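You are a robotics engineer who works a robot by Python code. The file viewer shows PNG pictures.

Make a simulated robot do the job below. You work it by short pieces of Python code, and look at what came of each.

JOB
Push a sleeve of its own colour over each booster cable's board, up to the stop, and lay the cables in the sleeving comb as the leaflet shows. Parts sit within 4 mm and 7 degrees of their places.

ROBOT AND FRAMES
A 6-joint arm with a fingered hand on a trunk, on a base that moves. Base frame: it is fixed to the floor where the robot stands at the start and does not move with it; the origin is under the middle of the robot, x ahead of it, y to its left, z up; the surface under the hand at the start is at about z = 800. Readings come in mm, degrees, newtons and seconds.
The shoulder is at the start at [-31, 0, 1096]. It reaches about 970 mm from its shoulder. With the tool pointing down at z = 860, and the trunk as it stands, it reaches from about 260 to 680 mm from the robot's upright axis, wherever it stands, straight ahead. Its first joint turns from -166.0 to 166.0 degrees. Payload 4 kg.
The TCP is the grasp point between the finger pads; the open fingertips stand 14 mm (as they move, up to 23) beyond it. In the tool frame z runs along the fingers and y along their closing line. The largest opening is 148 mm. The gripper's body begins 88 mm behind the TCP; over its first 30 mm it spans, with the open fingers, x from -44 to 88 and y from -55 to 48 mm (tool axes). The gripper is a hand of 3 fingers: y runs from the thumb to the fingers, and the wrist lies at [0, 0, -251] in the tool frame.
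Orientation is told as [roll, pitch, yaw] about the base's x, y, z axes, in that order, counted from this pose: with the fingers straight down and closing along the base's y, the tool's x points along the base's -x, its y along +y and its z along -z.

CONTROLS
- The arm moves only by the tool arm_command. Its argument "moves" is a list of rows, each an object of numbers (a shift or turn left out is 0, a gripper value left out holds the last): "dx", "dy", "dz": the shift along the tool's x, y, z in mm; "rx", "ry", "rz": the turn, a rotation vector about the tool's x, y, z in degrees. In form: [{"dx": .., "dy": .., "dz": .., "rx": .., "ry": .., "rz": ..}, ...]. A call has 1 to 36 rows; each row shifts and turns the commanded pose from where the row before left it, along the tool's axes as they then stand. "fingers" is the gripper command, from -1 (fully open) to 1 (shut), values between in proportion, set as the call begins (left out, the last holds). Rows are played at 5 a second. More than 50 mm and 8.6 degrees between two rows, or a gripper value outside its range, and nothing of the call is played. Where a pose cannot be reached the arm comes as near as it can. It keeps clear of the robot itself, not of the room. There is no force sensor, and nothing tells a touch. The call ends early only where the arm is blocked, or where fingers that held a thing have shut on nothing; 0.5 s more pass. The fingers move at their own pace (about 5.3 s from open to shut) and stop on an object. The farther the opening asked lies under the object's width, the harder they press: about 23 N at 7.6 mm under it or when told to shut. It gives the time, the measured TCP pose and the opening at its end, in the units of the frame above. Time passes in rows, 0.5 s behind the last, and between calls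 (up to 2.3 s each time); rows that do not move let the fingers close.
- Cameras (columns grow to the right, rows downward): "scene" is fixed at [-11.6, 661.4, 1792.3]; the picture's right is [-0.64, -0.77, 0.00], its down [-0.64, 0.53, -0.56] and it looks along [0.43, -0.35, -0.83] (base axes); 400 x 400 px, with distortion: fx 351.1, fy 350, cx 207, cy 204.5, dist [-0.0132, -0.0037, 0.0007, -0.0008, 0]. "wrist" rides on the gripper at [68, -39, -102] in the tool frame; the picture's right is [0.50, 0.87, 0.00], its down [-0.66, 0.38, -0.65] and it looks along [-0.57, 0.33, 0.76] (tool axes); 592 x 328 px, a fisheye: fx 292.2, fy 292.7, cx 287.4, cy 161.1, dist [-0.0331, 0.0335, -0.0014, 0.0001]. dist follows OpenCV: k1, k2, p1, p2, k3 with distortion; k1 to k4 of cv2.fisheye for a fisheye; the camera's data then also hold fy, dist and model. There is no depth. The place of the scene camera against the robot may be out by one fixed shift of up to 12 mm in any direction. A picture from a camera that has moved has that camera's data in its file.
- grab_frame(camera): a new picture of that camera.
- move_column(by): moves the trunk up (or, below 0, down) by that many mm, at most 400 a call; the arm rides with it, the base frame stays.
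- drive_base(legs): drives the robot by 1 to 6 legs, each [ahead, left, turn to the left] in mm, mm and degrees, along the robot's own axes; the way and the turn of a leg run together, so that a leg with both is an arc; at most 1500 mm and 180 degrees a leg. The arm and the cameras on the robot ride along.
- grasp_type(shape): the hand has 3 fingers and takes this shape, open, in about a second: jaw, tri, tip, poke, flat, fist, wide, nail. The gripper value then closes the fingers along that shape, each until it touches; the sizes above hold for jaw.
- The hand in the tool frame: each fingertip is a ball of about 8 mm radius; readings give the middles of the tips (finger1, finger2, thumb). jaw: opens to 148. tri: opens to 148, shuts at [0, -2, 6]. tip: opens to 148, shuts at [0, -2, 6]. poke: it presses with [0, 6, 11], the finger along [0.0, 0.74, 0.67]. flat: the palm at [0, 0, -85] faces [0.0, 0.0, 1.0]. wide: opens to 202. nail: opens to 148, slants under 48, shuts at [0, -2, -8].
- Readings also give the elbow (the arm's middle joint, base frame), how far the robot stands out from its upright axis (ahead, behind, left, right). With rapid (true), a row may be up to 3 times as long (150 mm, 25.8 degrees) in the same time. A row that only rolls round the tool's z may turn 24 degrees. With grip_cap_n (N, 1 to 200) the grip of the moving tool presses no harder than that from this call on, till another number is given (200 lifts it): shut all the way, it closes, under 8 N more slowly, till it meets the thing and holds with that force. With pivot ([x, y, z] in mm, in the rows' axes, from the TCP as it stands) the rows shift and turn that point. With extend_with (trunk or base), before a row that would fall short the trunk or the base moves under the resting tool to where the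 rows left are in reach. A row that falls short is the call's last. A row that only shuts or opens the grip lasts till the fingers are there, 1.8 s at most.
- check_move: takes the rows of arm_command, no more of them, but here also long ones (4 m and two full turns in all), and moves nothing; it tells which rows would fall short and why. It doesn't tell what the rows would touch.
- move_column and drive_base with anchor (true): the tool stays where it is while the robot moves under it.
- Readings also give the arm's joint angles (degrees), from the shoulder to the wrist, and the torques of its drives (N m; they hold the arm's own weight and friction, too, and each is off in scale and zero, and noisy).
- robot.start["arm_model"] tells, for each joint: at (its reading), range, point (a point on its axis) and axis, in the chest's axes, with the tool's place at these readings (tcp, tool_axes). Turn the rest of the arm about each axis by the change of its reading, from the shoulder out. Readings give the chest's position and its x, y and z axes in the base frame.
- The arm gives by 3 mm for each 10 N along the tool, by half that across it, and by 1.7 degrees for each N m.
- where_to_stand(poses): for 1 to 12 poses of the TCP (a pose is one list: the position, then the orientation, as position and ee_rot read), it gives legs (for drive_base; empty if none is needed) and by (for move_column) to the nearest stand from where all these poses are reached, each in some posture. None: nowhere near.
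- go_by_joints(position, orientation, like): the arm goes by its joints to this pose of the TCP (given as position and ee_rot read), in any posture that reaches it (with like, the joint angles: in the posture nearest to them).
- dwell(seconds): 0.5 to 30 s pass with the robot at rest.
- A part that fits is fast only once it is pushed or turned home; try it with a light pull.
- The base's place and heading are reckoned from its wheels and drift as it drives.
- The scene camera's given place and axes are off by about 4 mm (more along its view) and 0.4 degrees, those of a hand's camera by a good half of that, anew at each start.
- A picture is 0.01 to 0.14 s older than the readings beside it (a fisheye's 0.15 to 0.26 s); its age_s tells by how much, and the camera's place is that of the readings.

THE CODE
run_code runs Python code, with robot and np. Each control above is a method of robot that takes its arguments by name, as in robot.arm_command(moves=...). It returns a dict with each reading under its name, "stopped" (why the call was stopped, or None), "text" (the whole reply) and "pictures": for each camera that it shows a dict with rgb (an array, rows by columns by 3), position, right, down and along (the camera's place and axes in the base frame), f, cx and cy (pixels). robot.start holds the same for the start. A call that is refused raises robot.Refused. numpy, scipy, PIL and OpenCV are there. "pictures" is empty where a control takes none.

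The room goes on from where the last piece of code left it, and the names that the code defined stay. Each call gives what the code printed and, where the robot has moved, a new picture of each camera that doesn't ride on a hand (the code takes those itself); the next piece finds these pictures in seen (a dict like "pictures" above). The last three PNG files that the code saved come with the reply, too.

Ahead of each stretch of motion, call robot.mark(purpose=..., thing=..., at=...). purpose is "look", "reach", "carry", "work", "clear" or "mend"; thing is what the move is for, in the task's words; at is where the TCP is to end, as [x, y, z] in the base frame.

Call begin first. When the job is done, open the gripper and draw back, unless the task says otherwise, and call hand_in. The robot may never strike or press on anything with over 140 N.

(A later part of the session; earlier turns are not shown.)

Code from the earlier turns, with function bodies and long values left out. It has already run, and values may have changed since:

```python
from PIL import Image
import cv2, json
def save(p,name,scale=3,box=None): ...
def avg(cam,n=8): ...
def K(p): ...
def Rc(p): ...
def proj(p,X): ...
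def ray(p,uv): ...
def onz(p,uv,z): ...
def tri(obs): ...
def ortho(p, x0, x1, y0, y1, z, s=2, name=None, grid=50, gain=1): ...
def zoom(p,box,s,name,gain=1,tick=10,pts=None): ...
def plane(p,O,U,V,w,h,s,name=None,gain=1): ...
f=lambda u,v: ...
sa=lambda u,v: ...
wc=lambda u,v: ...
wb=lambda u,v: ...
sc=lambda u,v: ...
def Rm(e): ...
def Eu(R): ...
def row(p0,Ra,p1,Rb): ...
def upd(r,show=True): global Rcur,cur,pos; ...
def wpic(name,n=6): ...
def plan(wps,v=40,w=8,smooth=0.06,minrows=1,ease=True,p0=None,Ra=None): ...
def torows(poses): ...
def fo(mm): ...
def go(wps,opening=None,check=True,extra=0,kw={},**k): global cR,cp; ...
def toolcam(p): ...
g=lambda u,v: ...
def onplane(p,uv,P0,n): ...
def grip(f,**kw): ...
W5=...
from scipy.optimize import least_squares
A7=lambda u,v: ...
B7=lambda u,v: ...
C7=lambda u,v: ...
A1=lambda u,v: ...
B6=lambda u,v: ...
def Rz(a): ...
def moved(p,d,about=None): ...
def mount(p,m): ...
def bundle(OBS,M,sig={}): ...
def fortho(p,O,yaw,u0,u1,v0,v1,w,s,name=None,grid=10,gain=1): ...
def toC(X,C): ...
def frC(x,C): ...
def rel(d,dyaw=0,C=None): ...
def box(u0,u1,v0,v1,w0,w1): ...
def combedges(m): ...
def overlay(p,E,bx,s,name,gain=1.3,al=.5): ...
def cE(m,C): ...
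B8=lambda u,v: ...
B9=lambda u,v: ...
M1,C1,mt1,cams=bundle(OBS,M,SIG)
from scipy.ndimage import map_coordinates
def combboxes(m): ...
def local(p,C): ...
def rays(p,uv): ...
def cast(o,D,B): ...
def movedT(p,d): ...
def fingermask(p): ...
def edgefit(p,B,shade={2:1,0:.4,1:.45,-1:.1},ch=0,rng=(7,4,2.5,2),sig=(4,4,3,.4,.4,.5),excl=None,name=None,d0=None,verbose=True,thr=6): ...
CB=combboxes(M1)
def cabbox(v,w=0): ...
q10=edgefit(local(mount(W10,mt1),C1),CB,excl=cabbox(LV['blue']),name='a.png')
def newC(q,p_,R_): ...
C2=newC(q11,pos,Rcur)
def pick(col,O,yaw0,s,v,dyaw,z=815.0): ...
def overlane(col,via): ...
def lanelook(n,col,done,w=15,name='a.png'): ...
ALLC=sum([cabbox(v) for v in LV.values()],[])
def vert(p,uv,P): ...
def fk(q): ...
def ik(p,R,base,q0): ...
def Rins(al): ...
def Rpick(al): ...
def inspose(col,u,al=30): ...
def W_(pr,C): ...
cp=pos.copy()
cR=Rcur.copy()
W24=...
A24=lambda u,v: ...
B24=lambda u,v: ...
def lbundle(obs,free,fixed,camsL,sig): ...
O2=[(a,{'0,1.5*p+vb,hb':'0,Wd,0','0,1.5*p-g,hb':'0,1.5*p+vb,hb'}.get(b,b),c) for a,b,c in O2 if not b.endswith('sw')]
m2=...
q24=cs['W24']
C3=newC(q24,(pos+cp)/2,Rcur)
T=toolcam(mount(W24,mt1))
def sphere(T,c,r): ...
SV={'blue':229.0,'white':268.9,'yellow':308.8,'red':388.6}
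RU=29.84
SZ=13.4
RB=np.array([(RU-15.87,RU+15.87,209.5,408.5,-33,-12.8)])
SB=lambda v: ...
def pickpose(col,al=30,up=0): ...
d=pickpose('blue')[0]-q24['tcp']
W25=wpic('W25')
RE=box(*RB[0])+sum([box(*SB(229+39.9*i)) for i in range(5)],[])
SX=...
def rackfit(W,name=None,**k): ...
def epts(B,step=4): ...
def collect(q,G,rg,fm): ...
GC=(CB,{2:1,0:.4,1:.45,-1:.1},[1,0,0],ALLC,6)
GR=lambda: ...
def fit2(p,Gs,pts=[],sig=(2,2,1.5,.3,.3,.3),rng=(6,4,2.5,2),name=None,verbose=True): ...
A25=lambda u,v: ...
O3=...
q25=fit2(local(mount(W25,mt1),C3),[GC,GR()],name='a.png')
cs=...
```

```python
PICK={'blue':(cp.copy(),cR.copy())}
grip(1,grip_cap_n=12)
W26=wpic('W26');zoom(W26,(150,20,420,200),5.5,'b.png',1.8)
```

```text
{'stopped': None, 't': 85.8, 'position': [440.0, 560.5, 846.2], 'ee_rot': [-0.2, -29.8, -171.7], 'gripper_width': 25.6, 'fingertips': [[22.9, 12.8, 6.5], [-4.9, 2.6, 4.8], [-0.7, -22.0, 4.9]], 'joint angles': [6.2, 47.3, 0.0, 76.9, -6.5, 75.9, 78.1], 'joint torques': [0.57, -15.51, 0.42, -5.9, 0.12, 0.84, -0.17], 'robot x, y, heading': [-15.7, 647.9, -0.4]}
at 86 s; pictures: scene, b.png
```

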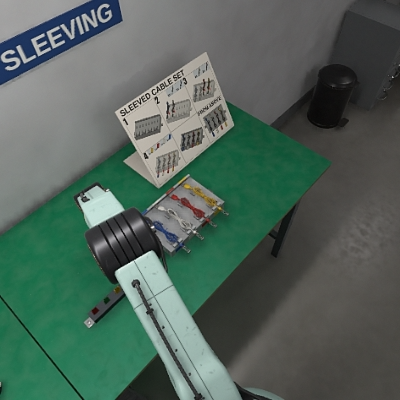

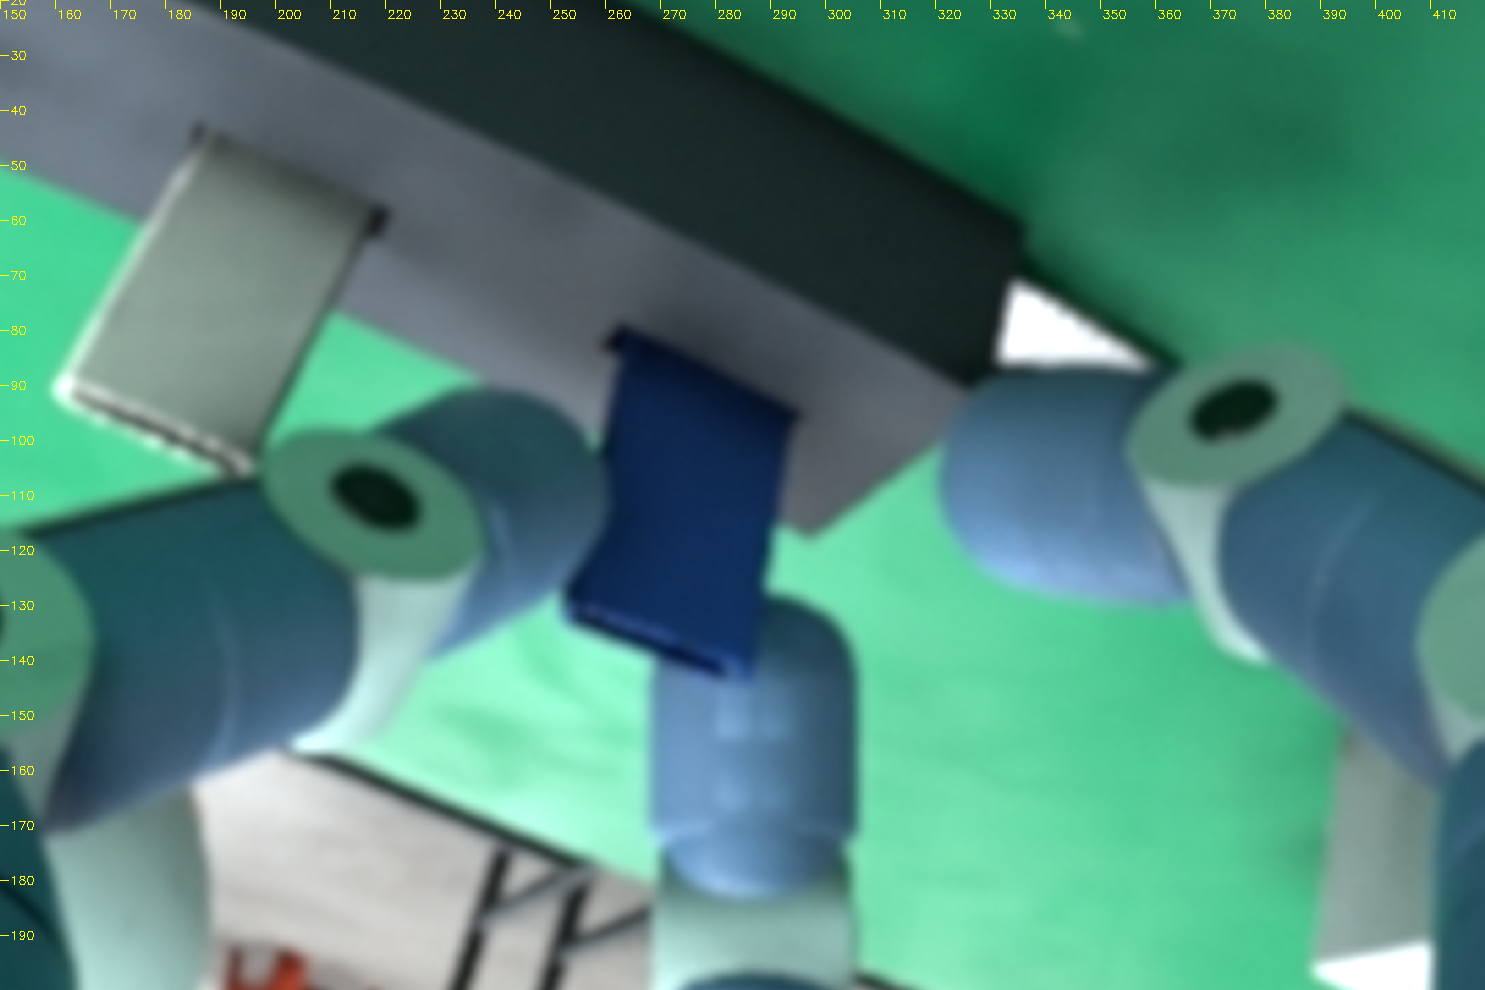

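```python
robot.mark(purpose='mend',thing='blue sleeve',at=[float(x) for x in cp+[0,0,3]])
r=go([rel([0,-1,3],0,C3)],extra=8,kw={'fingers':1})
W27=wpic('W27');zoom(W27,(150,20,420,200),5.5,'b.png',1.8)
```

```text
{'stopped': None, 't': 88.0, 'position': [436.4, 558.3, 847.9], 'ee_rot': [-0.4, -30.2, -171.6], 'gripper_width': 21.0, 'fingertips': [[9.8, 6.5, 0.2], [-1.6, 1.2, 4.1], [0.1, -20.5, 5.1]], 'joint angles': [6.3, 47.1, 0.0, 77.2, -6.6, 76.3, 77.8], 'joint torques': [-0.05, -17.43, 0.38, -12.16, 0.01, -1.38, -0.05], 'robot x, y, heading': [-15.8, 647.9, -0.4]}
rows 9 err [-3.8  0.3 -2.2] [ 0.3  0.2 -0. ]
at 88 s; pictures: scene, b.png
```

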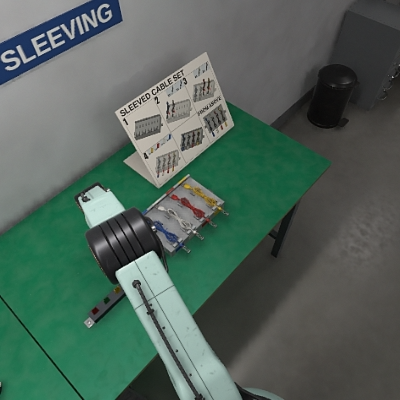

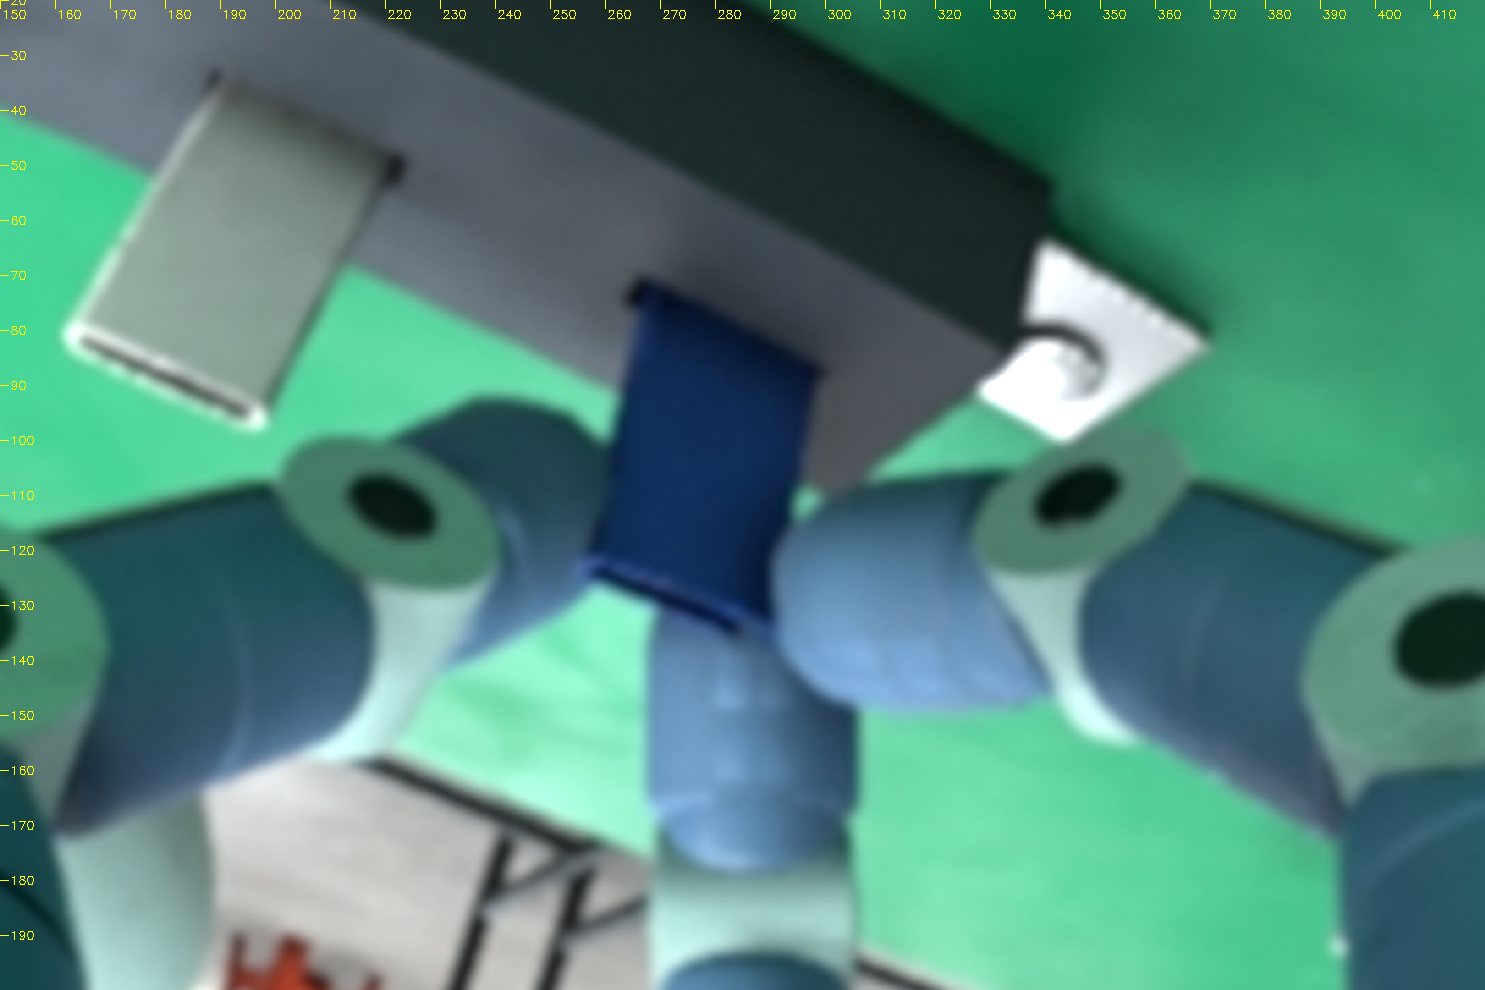

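```python
q26=fit2(local(mount(W26,mt1),C3),[GC,GR()]);q27=fit2(local(mount(W27,mt1),C3),[GC,GR()])
for q,W,cs_ in[(q25,W25,[(530,595),(714,672),(622,340),(792,420)]),(q26,W26,[(562,605),(753,678),(620,350),(793,425)]),(q27,W27,[(582,570),(775,640),(645,300),(820,380)])]:
    print('tips',[(q['tcp']+q['R']@np.array(t)).round(1) for t in W['tips']])
    print('sleeve',[onplane(q,A25(*c),[RU,0,0],np.array([1.,0,0])).round(1) for c in cs_])
T=toolcam(mount(W27,mt1))
overlay(T,sum([sphere(T,np.array(t),8.2) for t in W27['tips']],[]),(200,50,360,190),8,'a.png',2,.8)
T=toolcam(mount(W26,mt1))
overlay(T,sum([sphere(T,np.array(t),8.2) for t in W26['tips']],[]),(200,50,360,190),8,'b.png',2,.8)
print(cur['text'])
```

```text
fit n [32, 48] mad 0.27 d [ 0.43 -0.65  0.24  0.02  0.31  0.21] tcp [ 33.62 218.04  11.64] rot [  -0.23  -30.11 -179.87] sd [0.37 0.44 0.28 0.11 0.16 0.2 ]
fit n [29, 51] mad 0.24 d [ 0.06 -0.32 -0.15  0.09  0.17  0.18] tcp [ 29.37 216.71  12.95] rot [  -0.51  -30.37 -179.75] sd [0.35 0.26 0.27 0.12 0.19 0.2 ]
tips [array([ 51.5, 203.7,  -7.7]), array([  7.5, 203.7,  18.6]), array([ 29.6, 247.2,   5.7])]
sleeve [array([ 29.8, 236.6,  13.6]), array([ 29.8, 220.5,  13. ]), array([ 29.8, 237. , -11.7]), array([ 29.8, 220.5, -12.3])]
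tips [array([ 50.2, 205.3,  -5.5]), array([ 27. , 215.4,   9.9]), array([ 30.6, 240.1,   7.8])]
sleeve [array([ 29.8, 233.2,  12.6]), array([ 29.8, 216.4,  11.4]), array([ 29.8, 236.1, -11.5]), array([ 29.8, 219.4, -12.6])]
tips [array([ 37.7, 210.3,   7.8]), array([ 25.9, 215.5,  10.2]), array([ 26.9, 237.2,   8.7])]
sleeve [array([ 29.8, 233.2,  13.4]), array([ 29.8, 216.7,  11.8]), array([ 29.8, 236.3, -12. ]), array([ 29.8, 219.5, -13.1])]
t: 88.0
position: [436.4, 558.3, 847.9]
ee_rot: [-0.4, -30.2, -171.6]
gripper_width: 21.0
shape: jaw
fingertips: [[9.8, 6.5, 0.2], [-1.6, 1.2, 4.1], [0.1, -20.5, 5.1]]
joint angles: [6.3, 47.1, 0.0, 77.2, -6.6, 76.3, 77.8]
joint torques: [-0.05, -17.43, 0.38, -12.16, 0.01, -1.38, -0.05]
elbow: [287.8, 609.6, 1273.5]
joints allow a turn about the tool's z of: [90.0, -250.0]
trunk travel left (down, up): [-248.0, 69.0]
robot x, y, heading: [-15.8, 647.9, -0.4]
stands out: [628.0, 294.0, 341.0, 260.0]
chest position: [-73.1, 649.2, 1099.3]
chest axes: [[0.9878, -0.0107, -0.1551], [0.0108, 0.9999, 0.0], [0.1551, -0.0016, 0.9879]]
at 88 s; pictures: a.png, b.png
```

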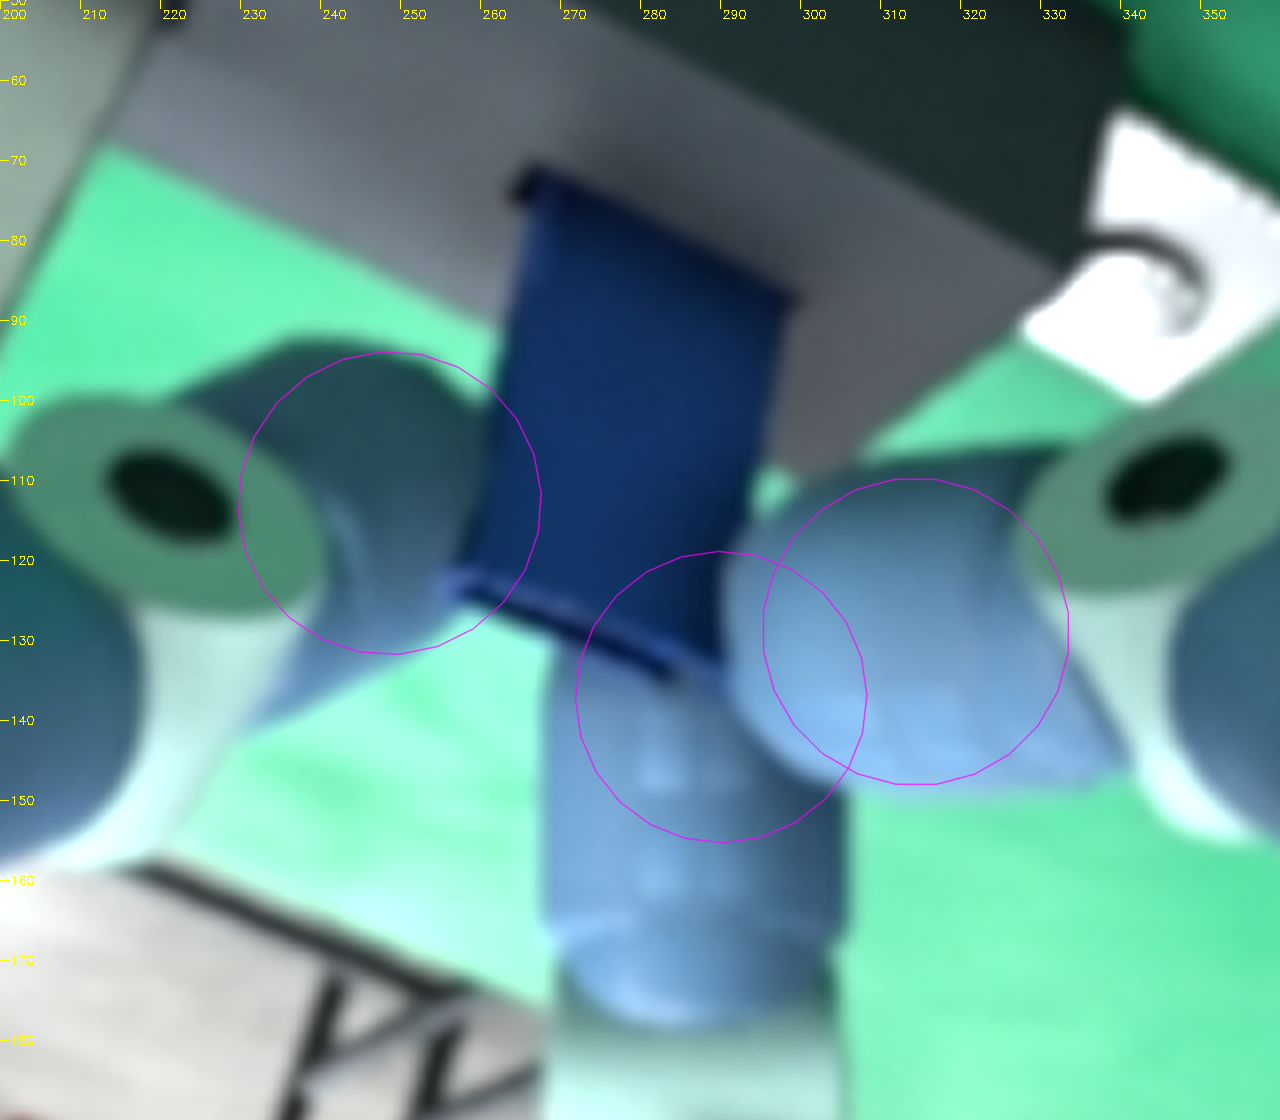

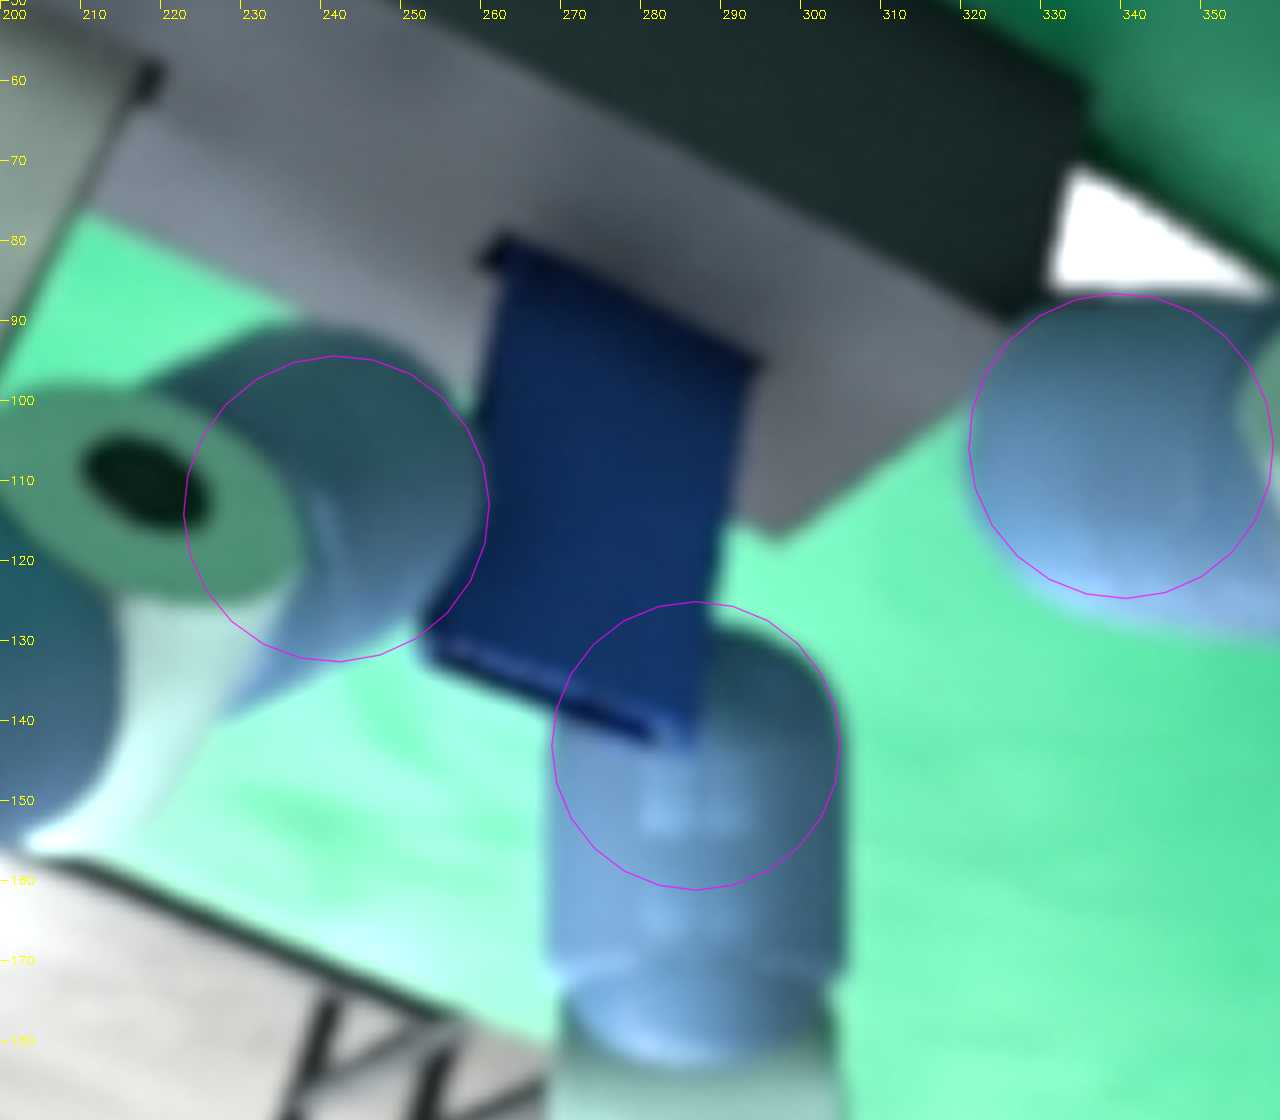

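```python
robot.mark(purpose='mend',thing='blue sleeve',at=[float(x) for x in cp])
grip(fo(42))
W28=wpic('W28');q28=fit2(local(mount(W28,mt1),C3),[GC,GR()]);overlay(q28,RE,(150,20,420,200),5.5,'b.png',1.8,.3)
print(toC(cp,C3))
```

```text
{'stopped': None, 't': 89.3, 'position': [439.8, 558.6, 850.0], 'ee_rot': [-0.3, -29.9, -171.7], 'gripper_width': 41.8, 'fingertips': [[24.2, 14.4, 5.8], [-25.2, 15.3, 6.1], [-0.4, -30.4, 5.3]], 'joint angles': [6.3, 47.2, 0.0, 76.7, -6.5, 76.5, 77.9], 'joint torques': [0.45, -15.32, 0.34, -6.53, 0.12, 0.5, -0.14], 'robot x, y, heading': [-15.7, 647.9, -0.4]}
fit n [36, 52] mad 0.26 d [ 0.97 -0.49  1.1  -0.02  0.15  0.24] tcp [ 33.69 216.35  16.3 ] rot [  -0.28  -30.05 -179.86] sd [0.36 0.28 0.27 0.12 0.14 0.2 ]
[ 33.05255296 216.15896451  15.33632609]
at 89 s; pictures: scene, b.png
```

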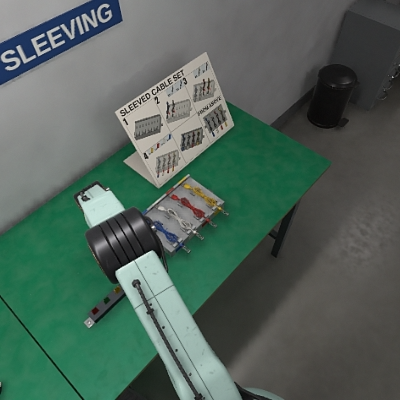

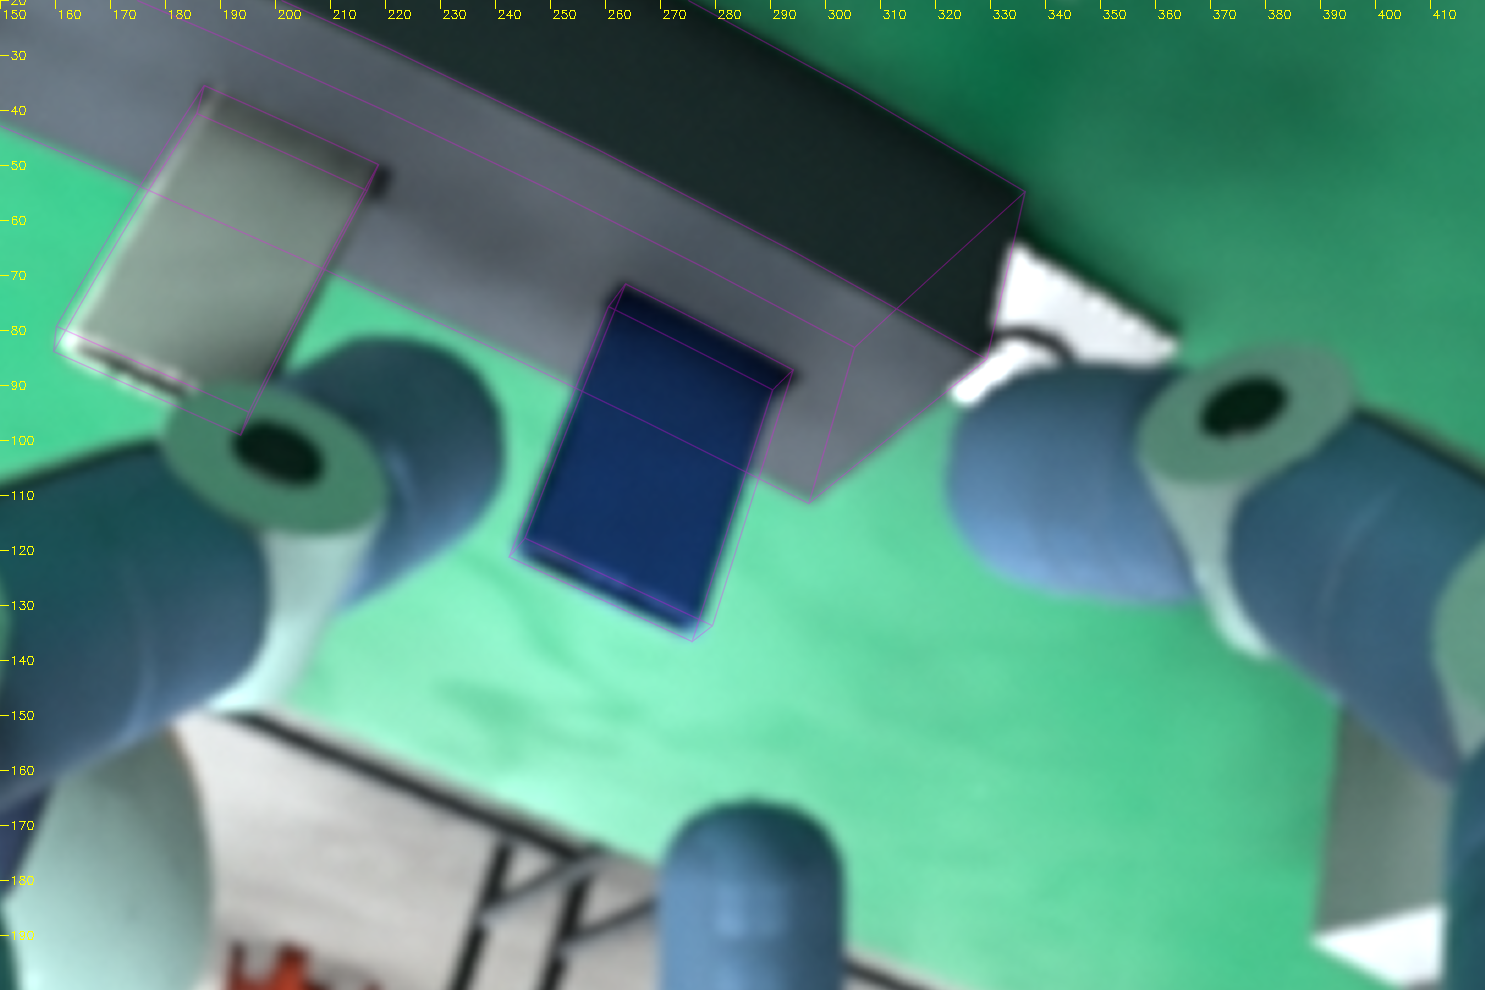

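```python
AL=26
def pickpose(col,al=AL,up=0): R=Rpick(al);return np.array([RU,SV[col],6.8+up])-R@[0,-15,6],R
r=go([W_(pickpose('blue'),C3)],v=4,w=3,extra=2)
W29=wpic('W29');q29=fit2(local(mount(W29,mt1),C3),[GC,GR()]);overlay(q29,RE,(150,20,420,200),4,'a.png',1.8,.3)
e=q29['tcp']-pickpose('blue')[0];print(e)
if abs(e[0])<1 and abs(e[1])<1.2 and -0.9<e[2]<1.8:
    r=upd(robot.arm_command(moves=[{'dx':0}],fingers=1,grip_cap_n=6))
    W30=wpic('W30');q30=fit2(local(mount(W30,mt1),C3),[GC,GR()]);zoom(W30,(150,20,420,200),5.5,'b.png',1.8)
```

```text
{'stopped': None, 't': 90.4, 'position': [438.8, 557.2, 845.9], 'ee_rot': [0.0, -26.2, -171.8], 'gripper_width': 41.2, 'fingertips': [[25.3, 14.6, 6.0], [-25.2, 15.3, 6.1], [0.1, -29.4, 5.8]], 'joint angles': [6.8, 44.8, 0.0, 80.9, -6.0, 70.8, 77.6], 'joint torques': [0.6, -14.67, 0.44, -6.7, 0.13, 0.44, -0.13], 'robot x, y, heading': [-15.7, 647.9, -0.4]}
rows 5 err [-1.2  1.4 -1.1] [-0.   0.2 -0.2]
fit n [38, 55] mad 0.25 d [ 1.54 -0.69 -0.22  0.08  0.23  0.3 ] tcp [ 33.06 214.91  10.89] rot [-9.0000e-02 -2.6430e+01 -1.7984e+02] sd [0.33 0.24 0.27 0.11 0.15 0.18]
[ 0.59154283  0.90749871 -1.3045874 ]
at 90 s; pictures: scene, a.png
```

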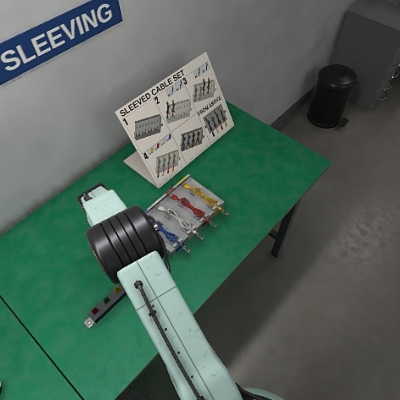

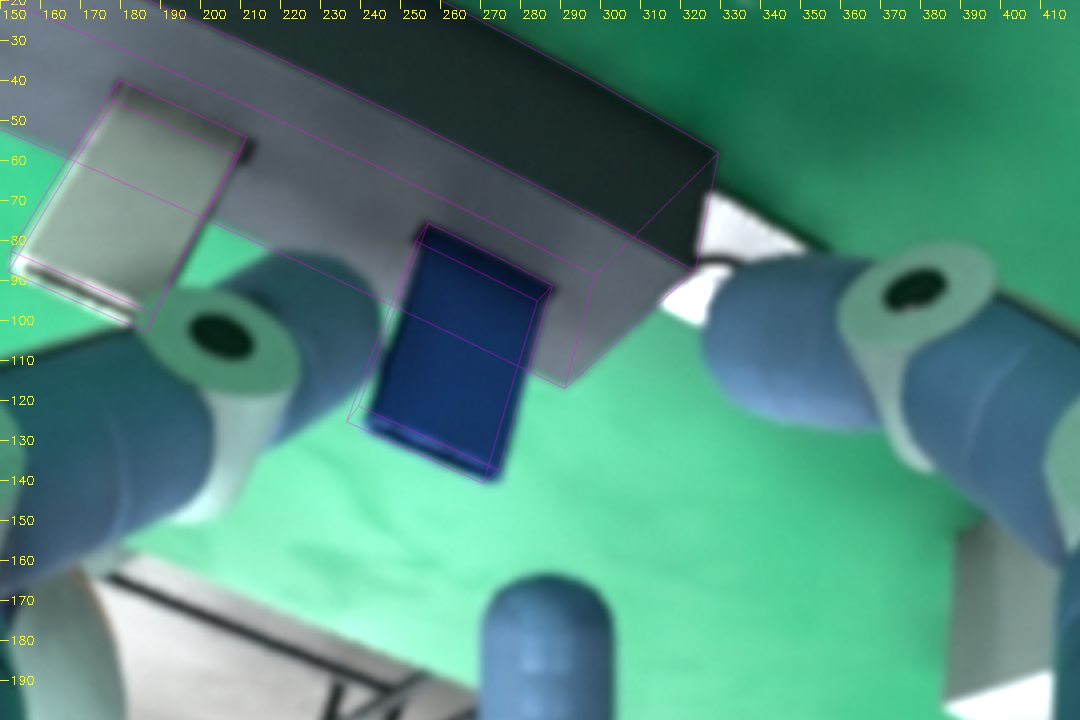

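```python
r=go([rel([-0.4,-0.5,0.9],0,C3)],extra=10,kw={'fingers':1,'grip_cap_n':6})
W30=wpic('W30');q30=fit2(local(mount(W30,mt1),C3),[GC,GR()]);zoom(W30,(150,20,420,200),5.5,'b.png',1.8)
print('tips',[(q30['tcp']+q30['R']@np.array(t)).round(1) for t in W30['tips']])
```

```text
{'stopped': None, 't': 92.9, 'position': [439.0, 556.6, 847.4], 'ee_rot': [0.0, -26.2, -171.8], 'gripper_width': 16.4, 'fingertips': [[3.9, 3.2, 6.1], [-6.1, 3.1, 5.7], [0.3, -25.8, 6.6]], 'joint angles': [6.9, 44.6, 0.0, 81.1, -6.0, 70.8, 77.5], 'joint torques': [1.3, -14.9, 0.6, -6.82, -0.04, 0.47, -0.16], 'robot x, y, heading': [-15.7, 647.9, -0.4]}
rows 11 err [-0.6  1.4 -0.5] [-0.   0.2 -0.2]
fit n [33, 50] mad 0.25 d [ 0.54 -0.32 -0.51  0.05  0.3   0.19] tcp [ 32.18 214.66  12.1 ] rot [-5.0000e-02 -2.6500e+01 -1.7998e+02] sd [0.35 0.27 0.31 0.09 0.21 0.19]
tips [array([ 32.9, 211.5,   4.9]), array([ 24.2, 211.6,   9.7]), array([ 29.5, 240.5,   6.1])]
at 93 s; pictures: scene, b.png
```

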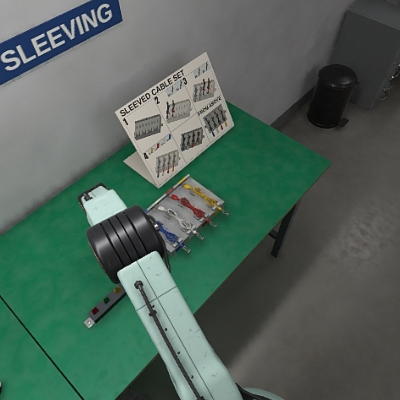

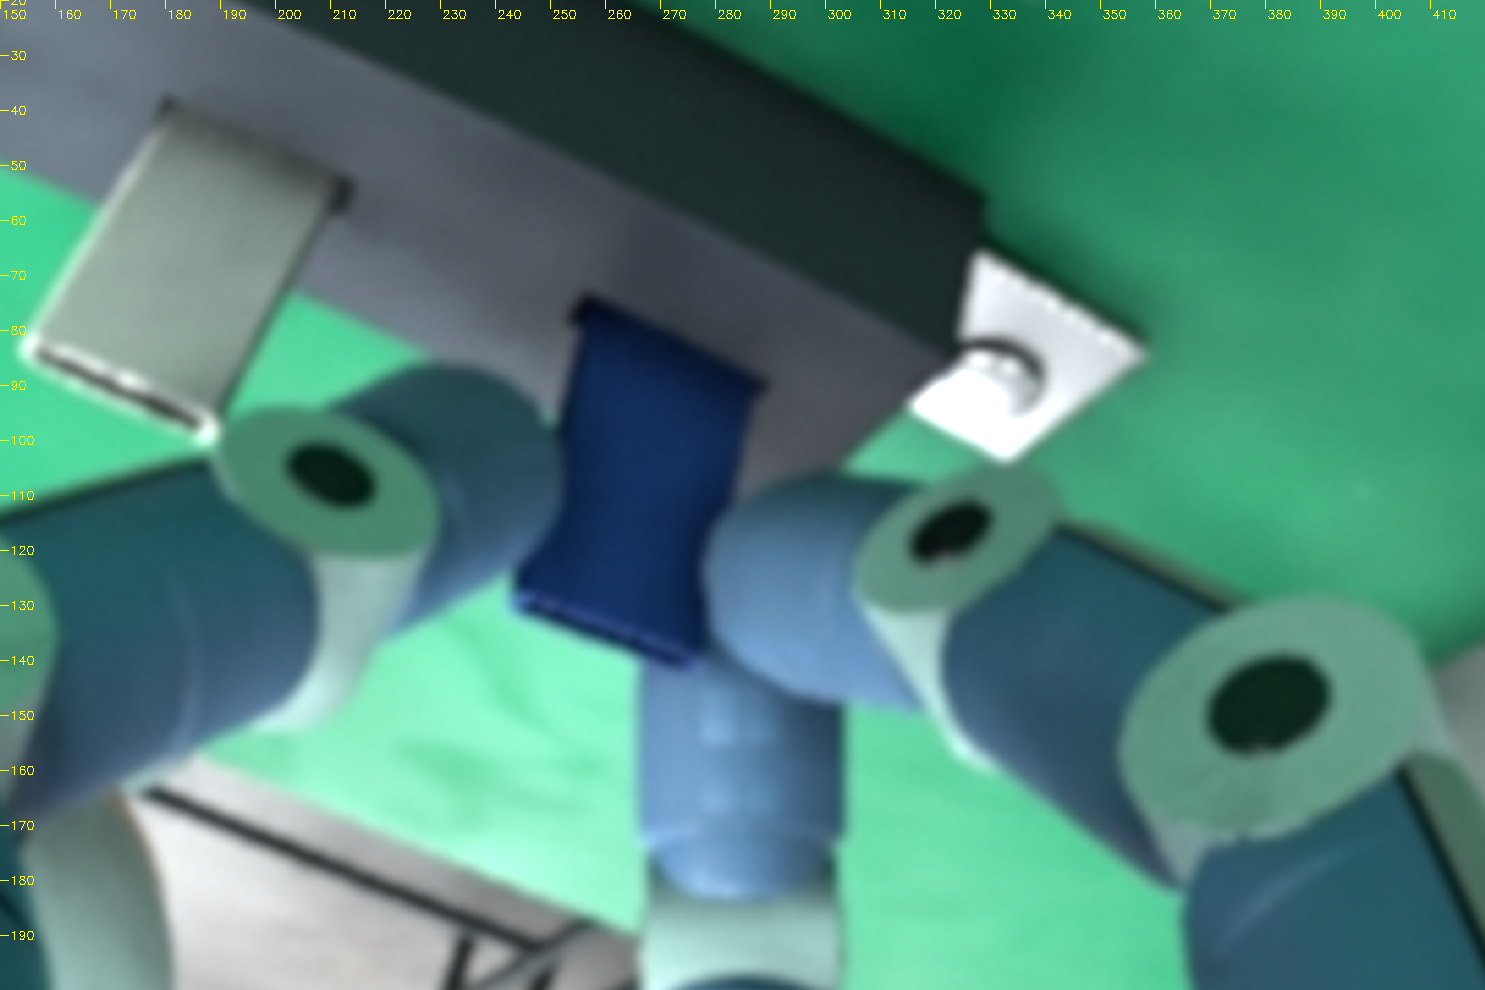

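```python
PICK['blue']=(cp.copy(),cR.copy())
robot.mark(purpose='carry',thing='blue sleeve',at=[float(x) for x in frC([-90,74,9],C3)])
r=go([rel([0,2,4],0,C3),rel([0,1.5,16],0,C3),rel([0,1,36],0,C3)],v=7,extra=2)
W31=wpic('W31');zoom(W31,(150,20,420,200),5.5,'b.png',1.8)
```

```text
{'stopped': None, 't': 94.8, 'position': [439.0, 556.2, 883.3], 'ee_rot': [0.0, -26.2, -171.8], 'gripper_width': 16.1, 'fingertips': [[2.9, 2.9, 6.4], [-5.9, 1.7, 4.9], [0.3, -25.8, 6.6]], 'joint angles': [6.8, 41.1, 0.0, 81.2, -5.9, 74.2, 77.1], 'joint torques': [0.54, -14.15, 0.43, -7.54, 0.11, 0.55, -0.12], 'robot x, y, heading': [-15.7, 647.9, -0.4]}
rows 9 err [-0.5  0.  -0.6] [-0.   0.2 -0.2]
at 95 s; pictures: scene, b.png
```

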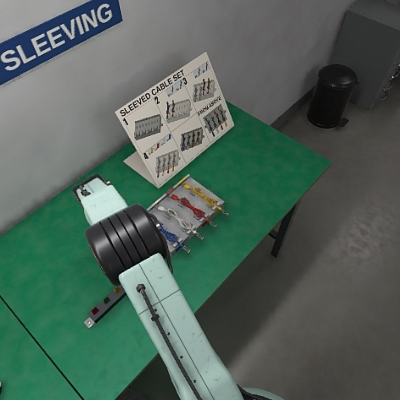

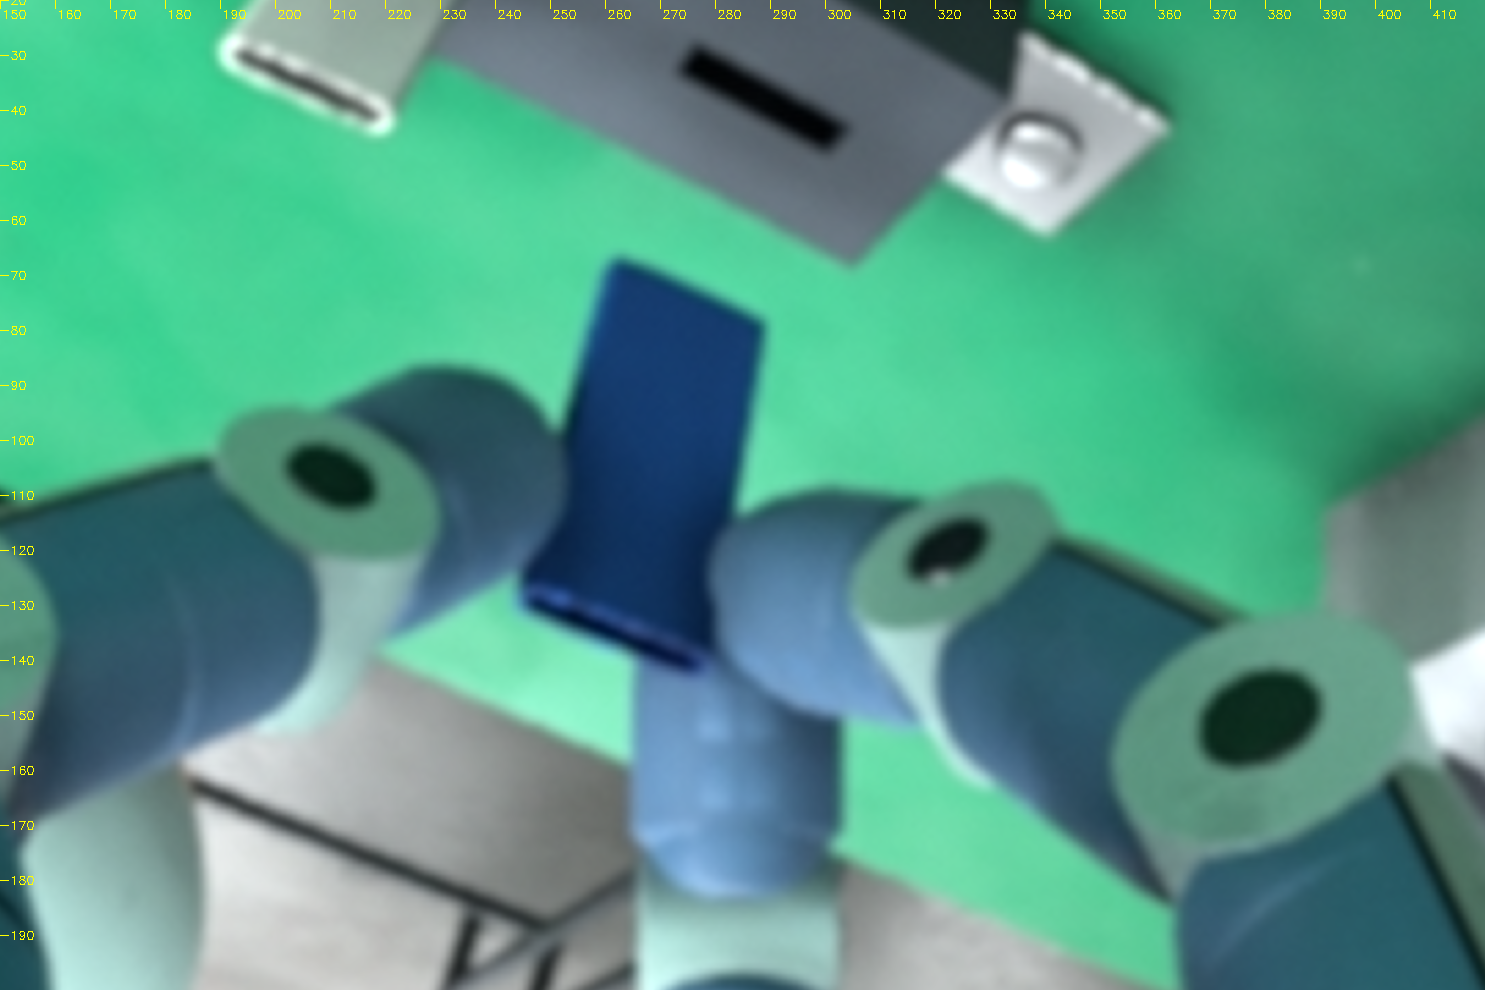

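```python
P5=mount(W5,mt1);c=onz(P5,g(1082,237),801);print(c)
Ul=np.array([np.sin(np.radians(8.4)),-np.cos(np.radians(8.4)),0]);Vl=-np.array([.5*np.cos(np.radians(8.4)),.5*np.sin(np.radians(8.4)),.866])
a=plane(P5,c-150*Ul-130*Vl,Ul,Vl,150,130,9,'a.png',1.6)
zoom(W31,(235,55,305,155),12,'b.png',1.8,5)
```

```text
[729.040441   -80.19870307 801.        ]
at 95 s; pictures: a.png, b.png
```

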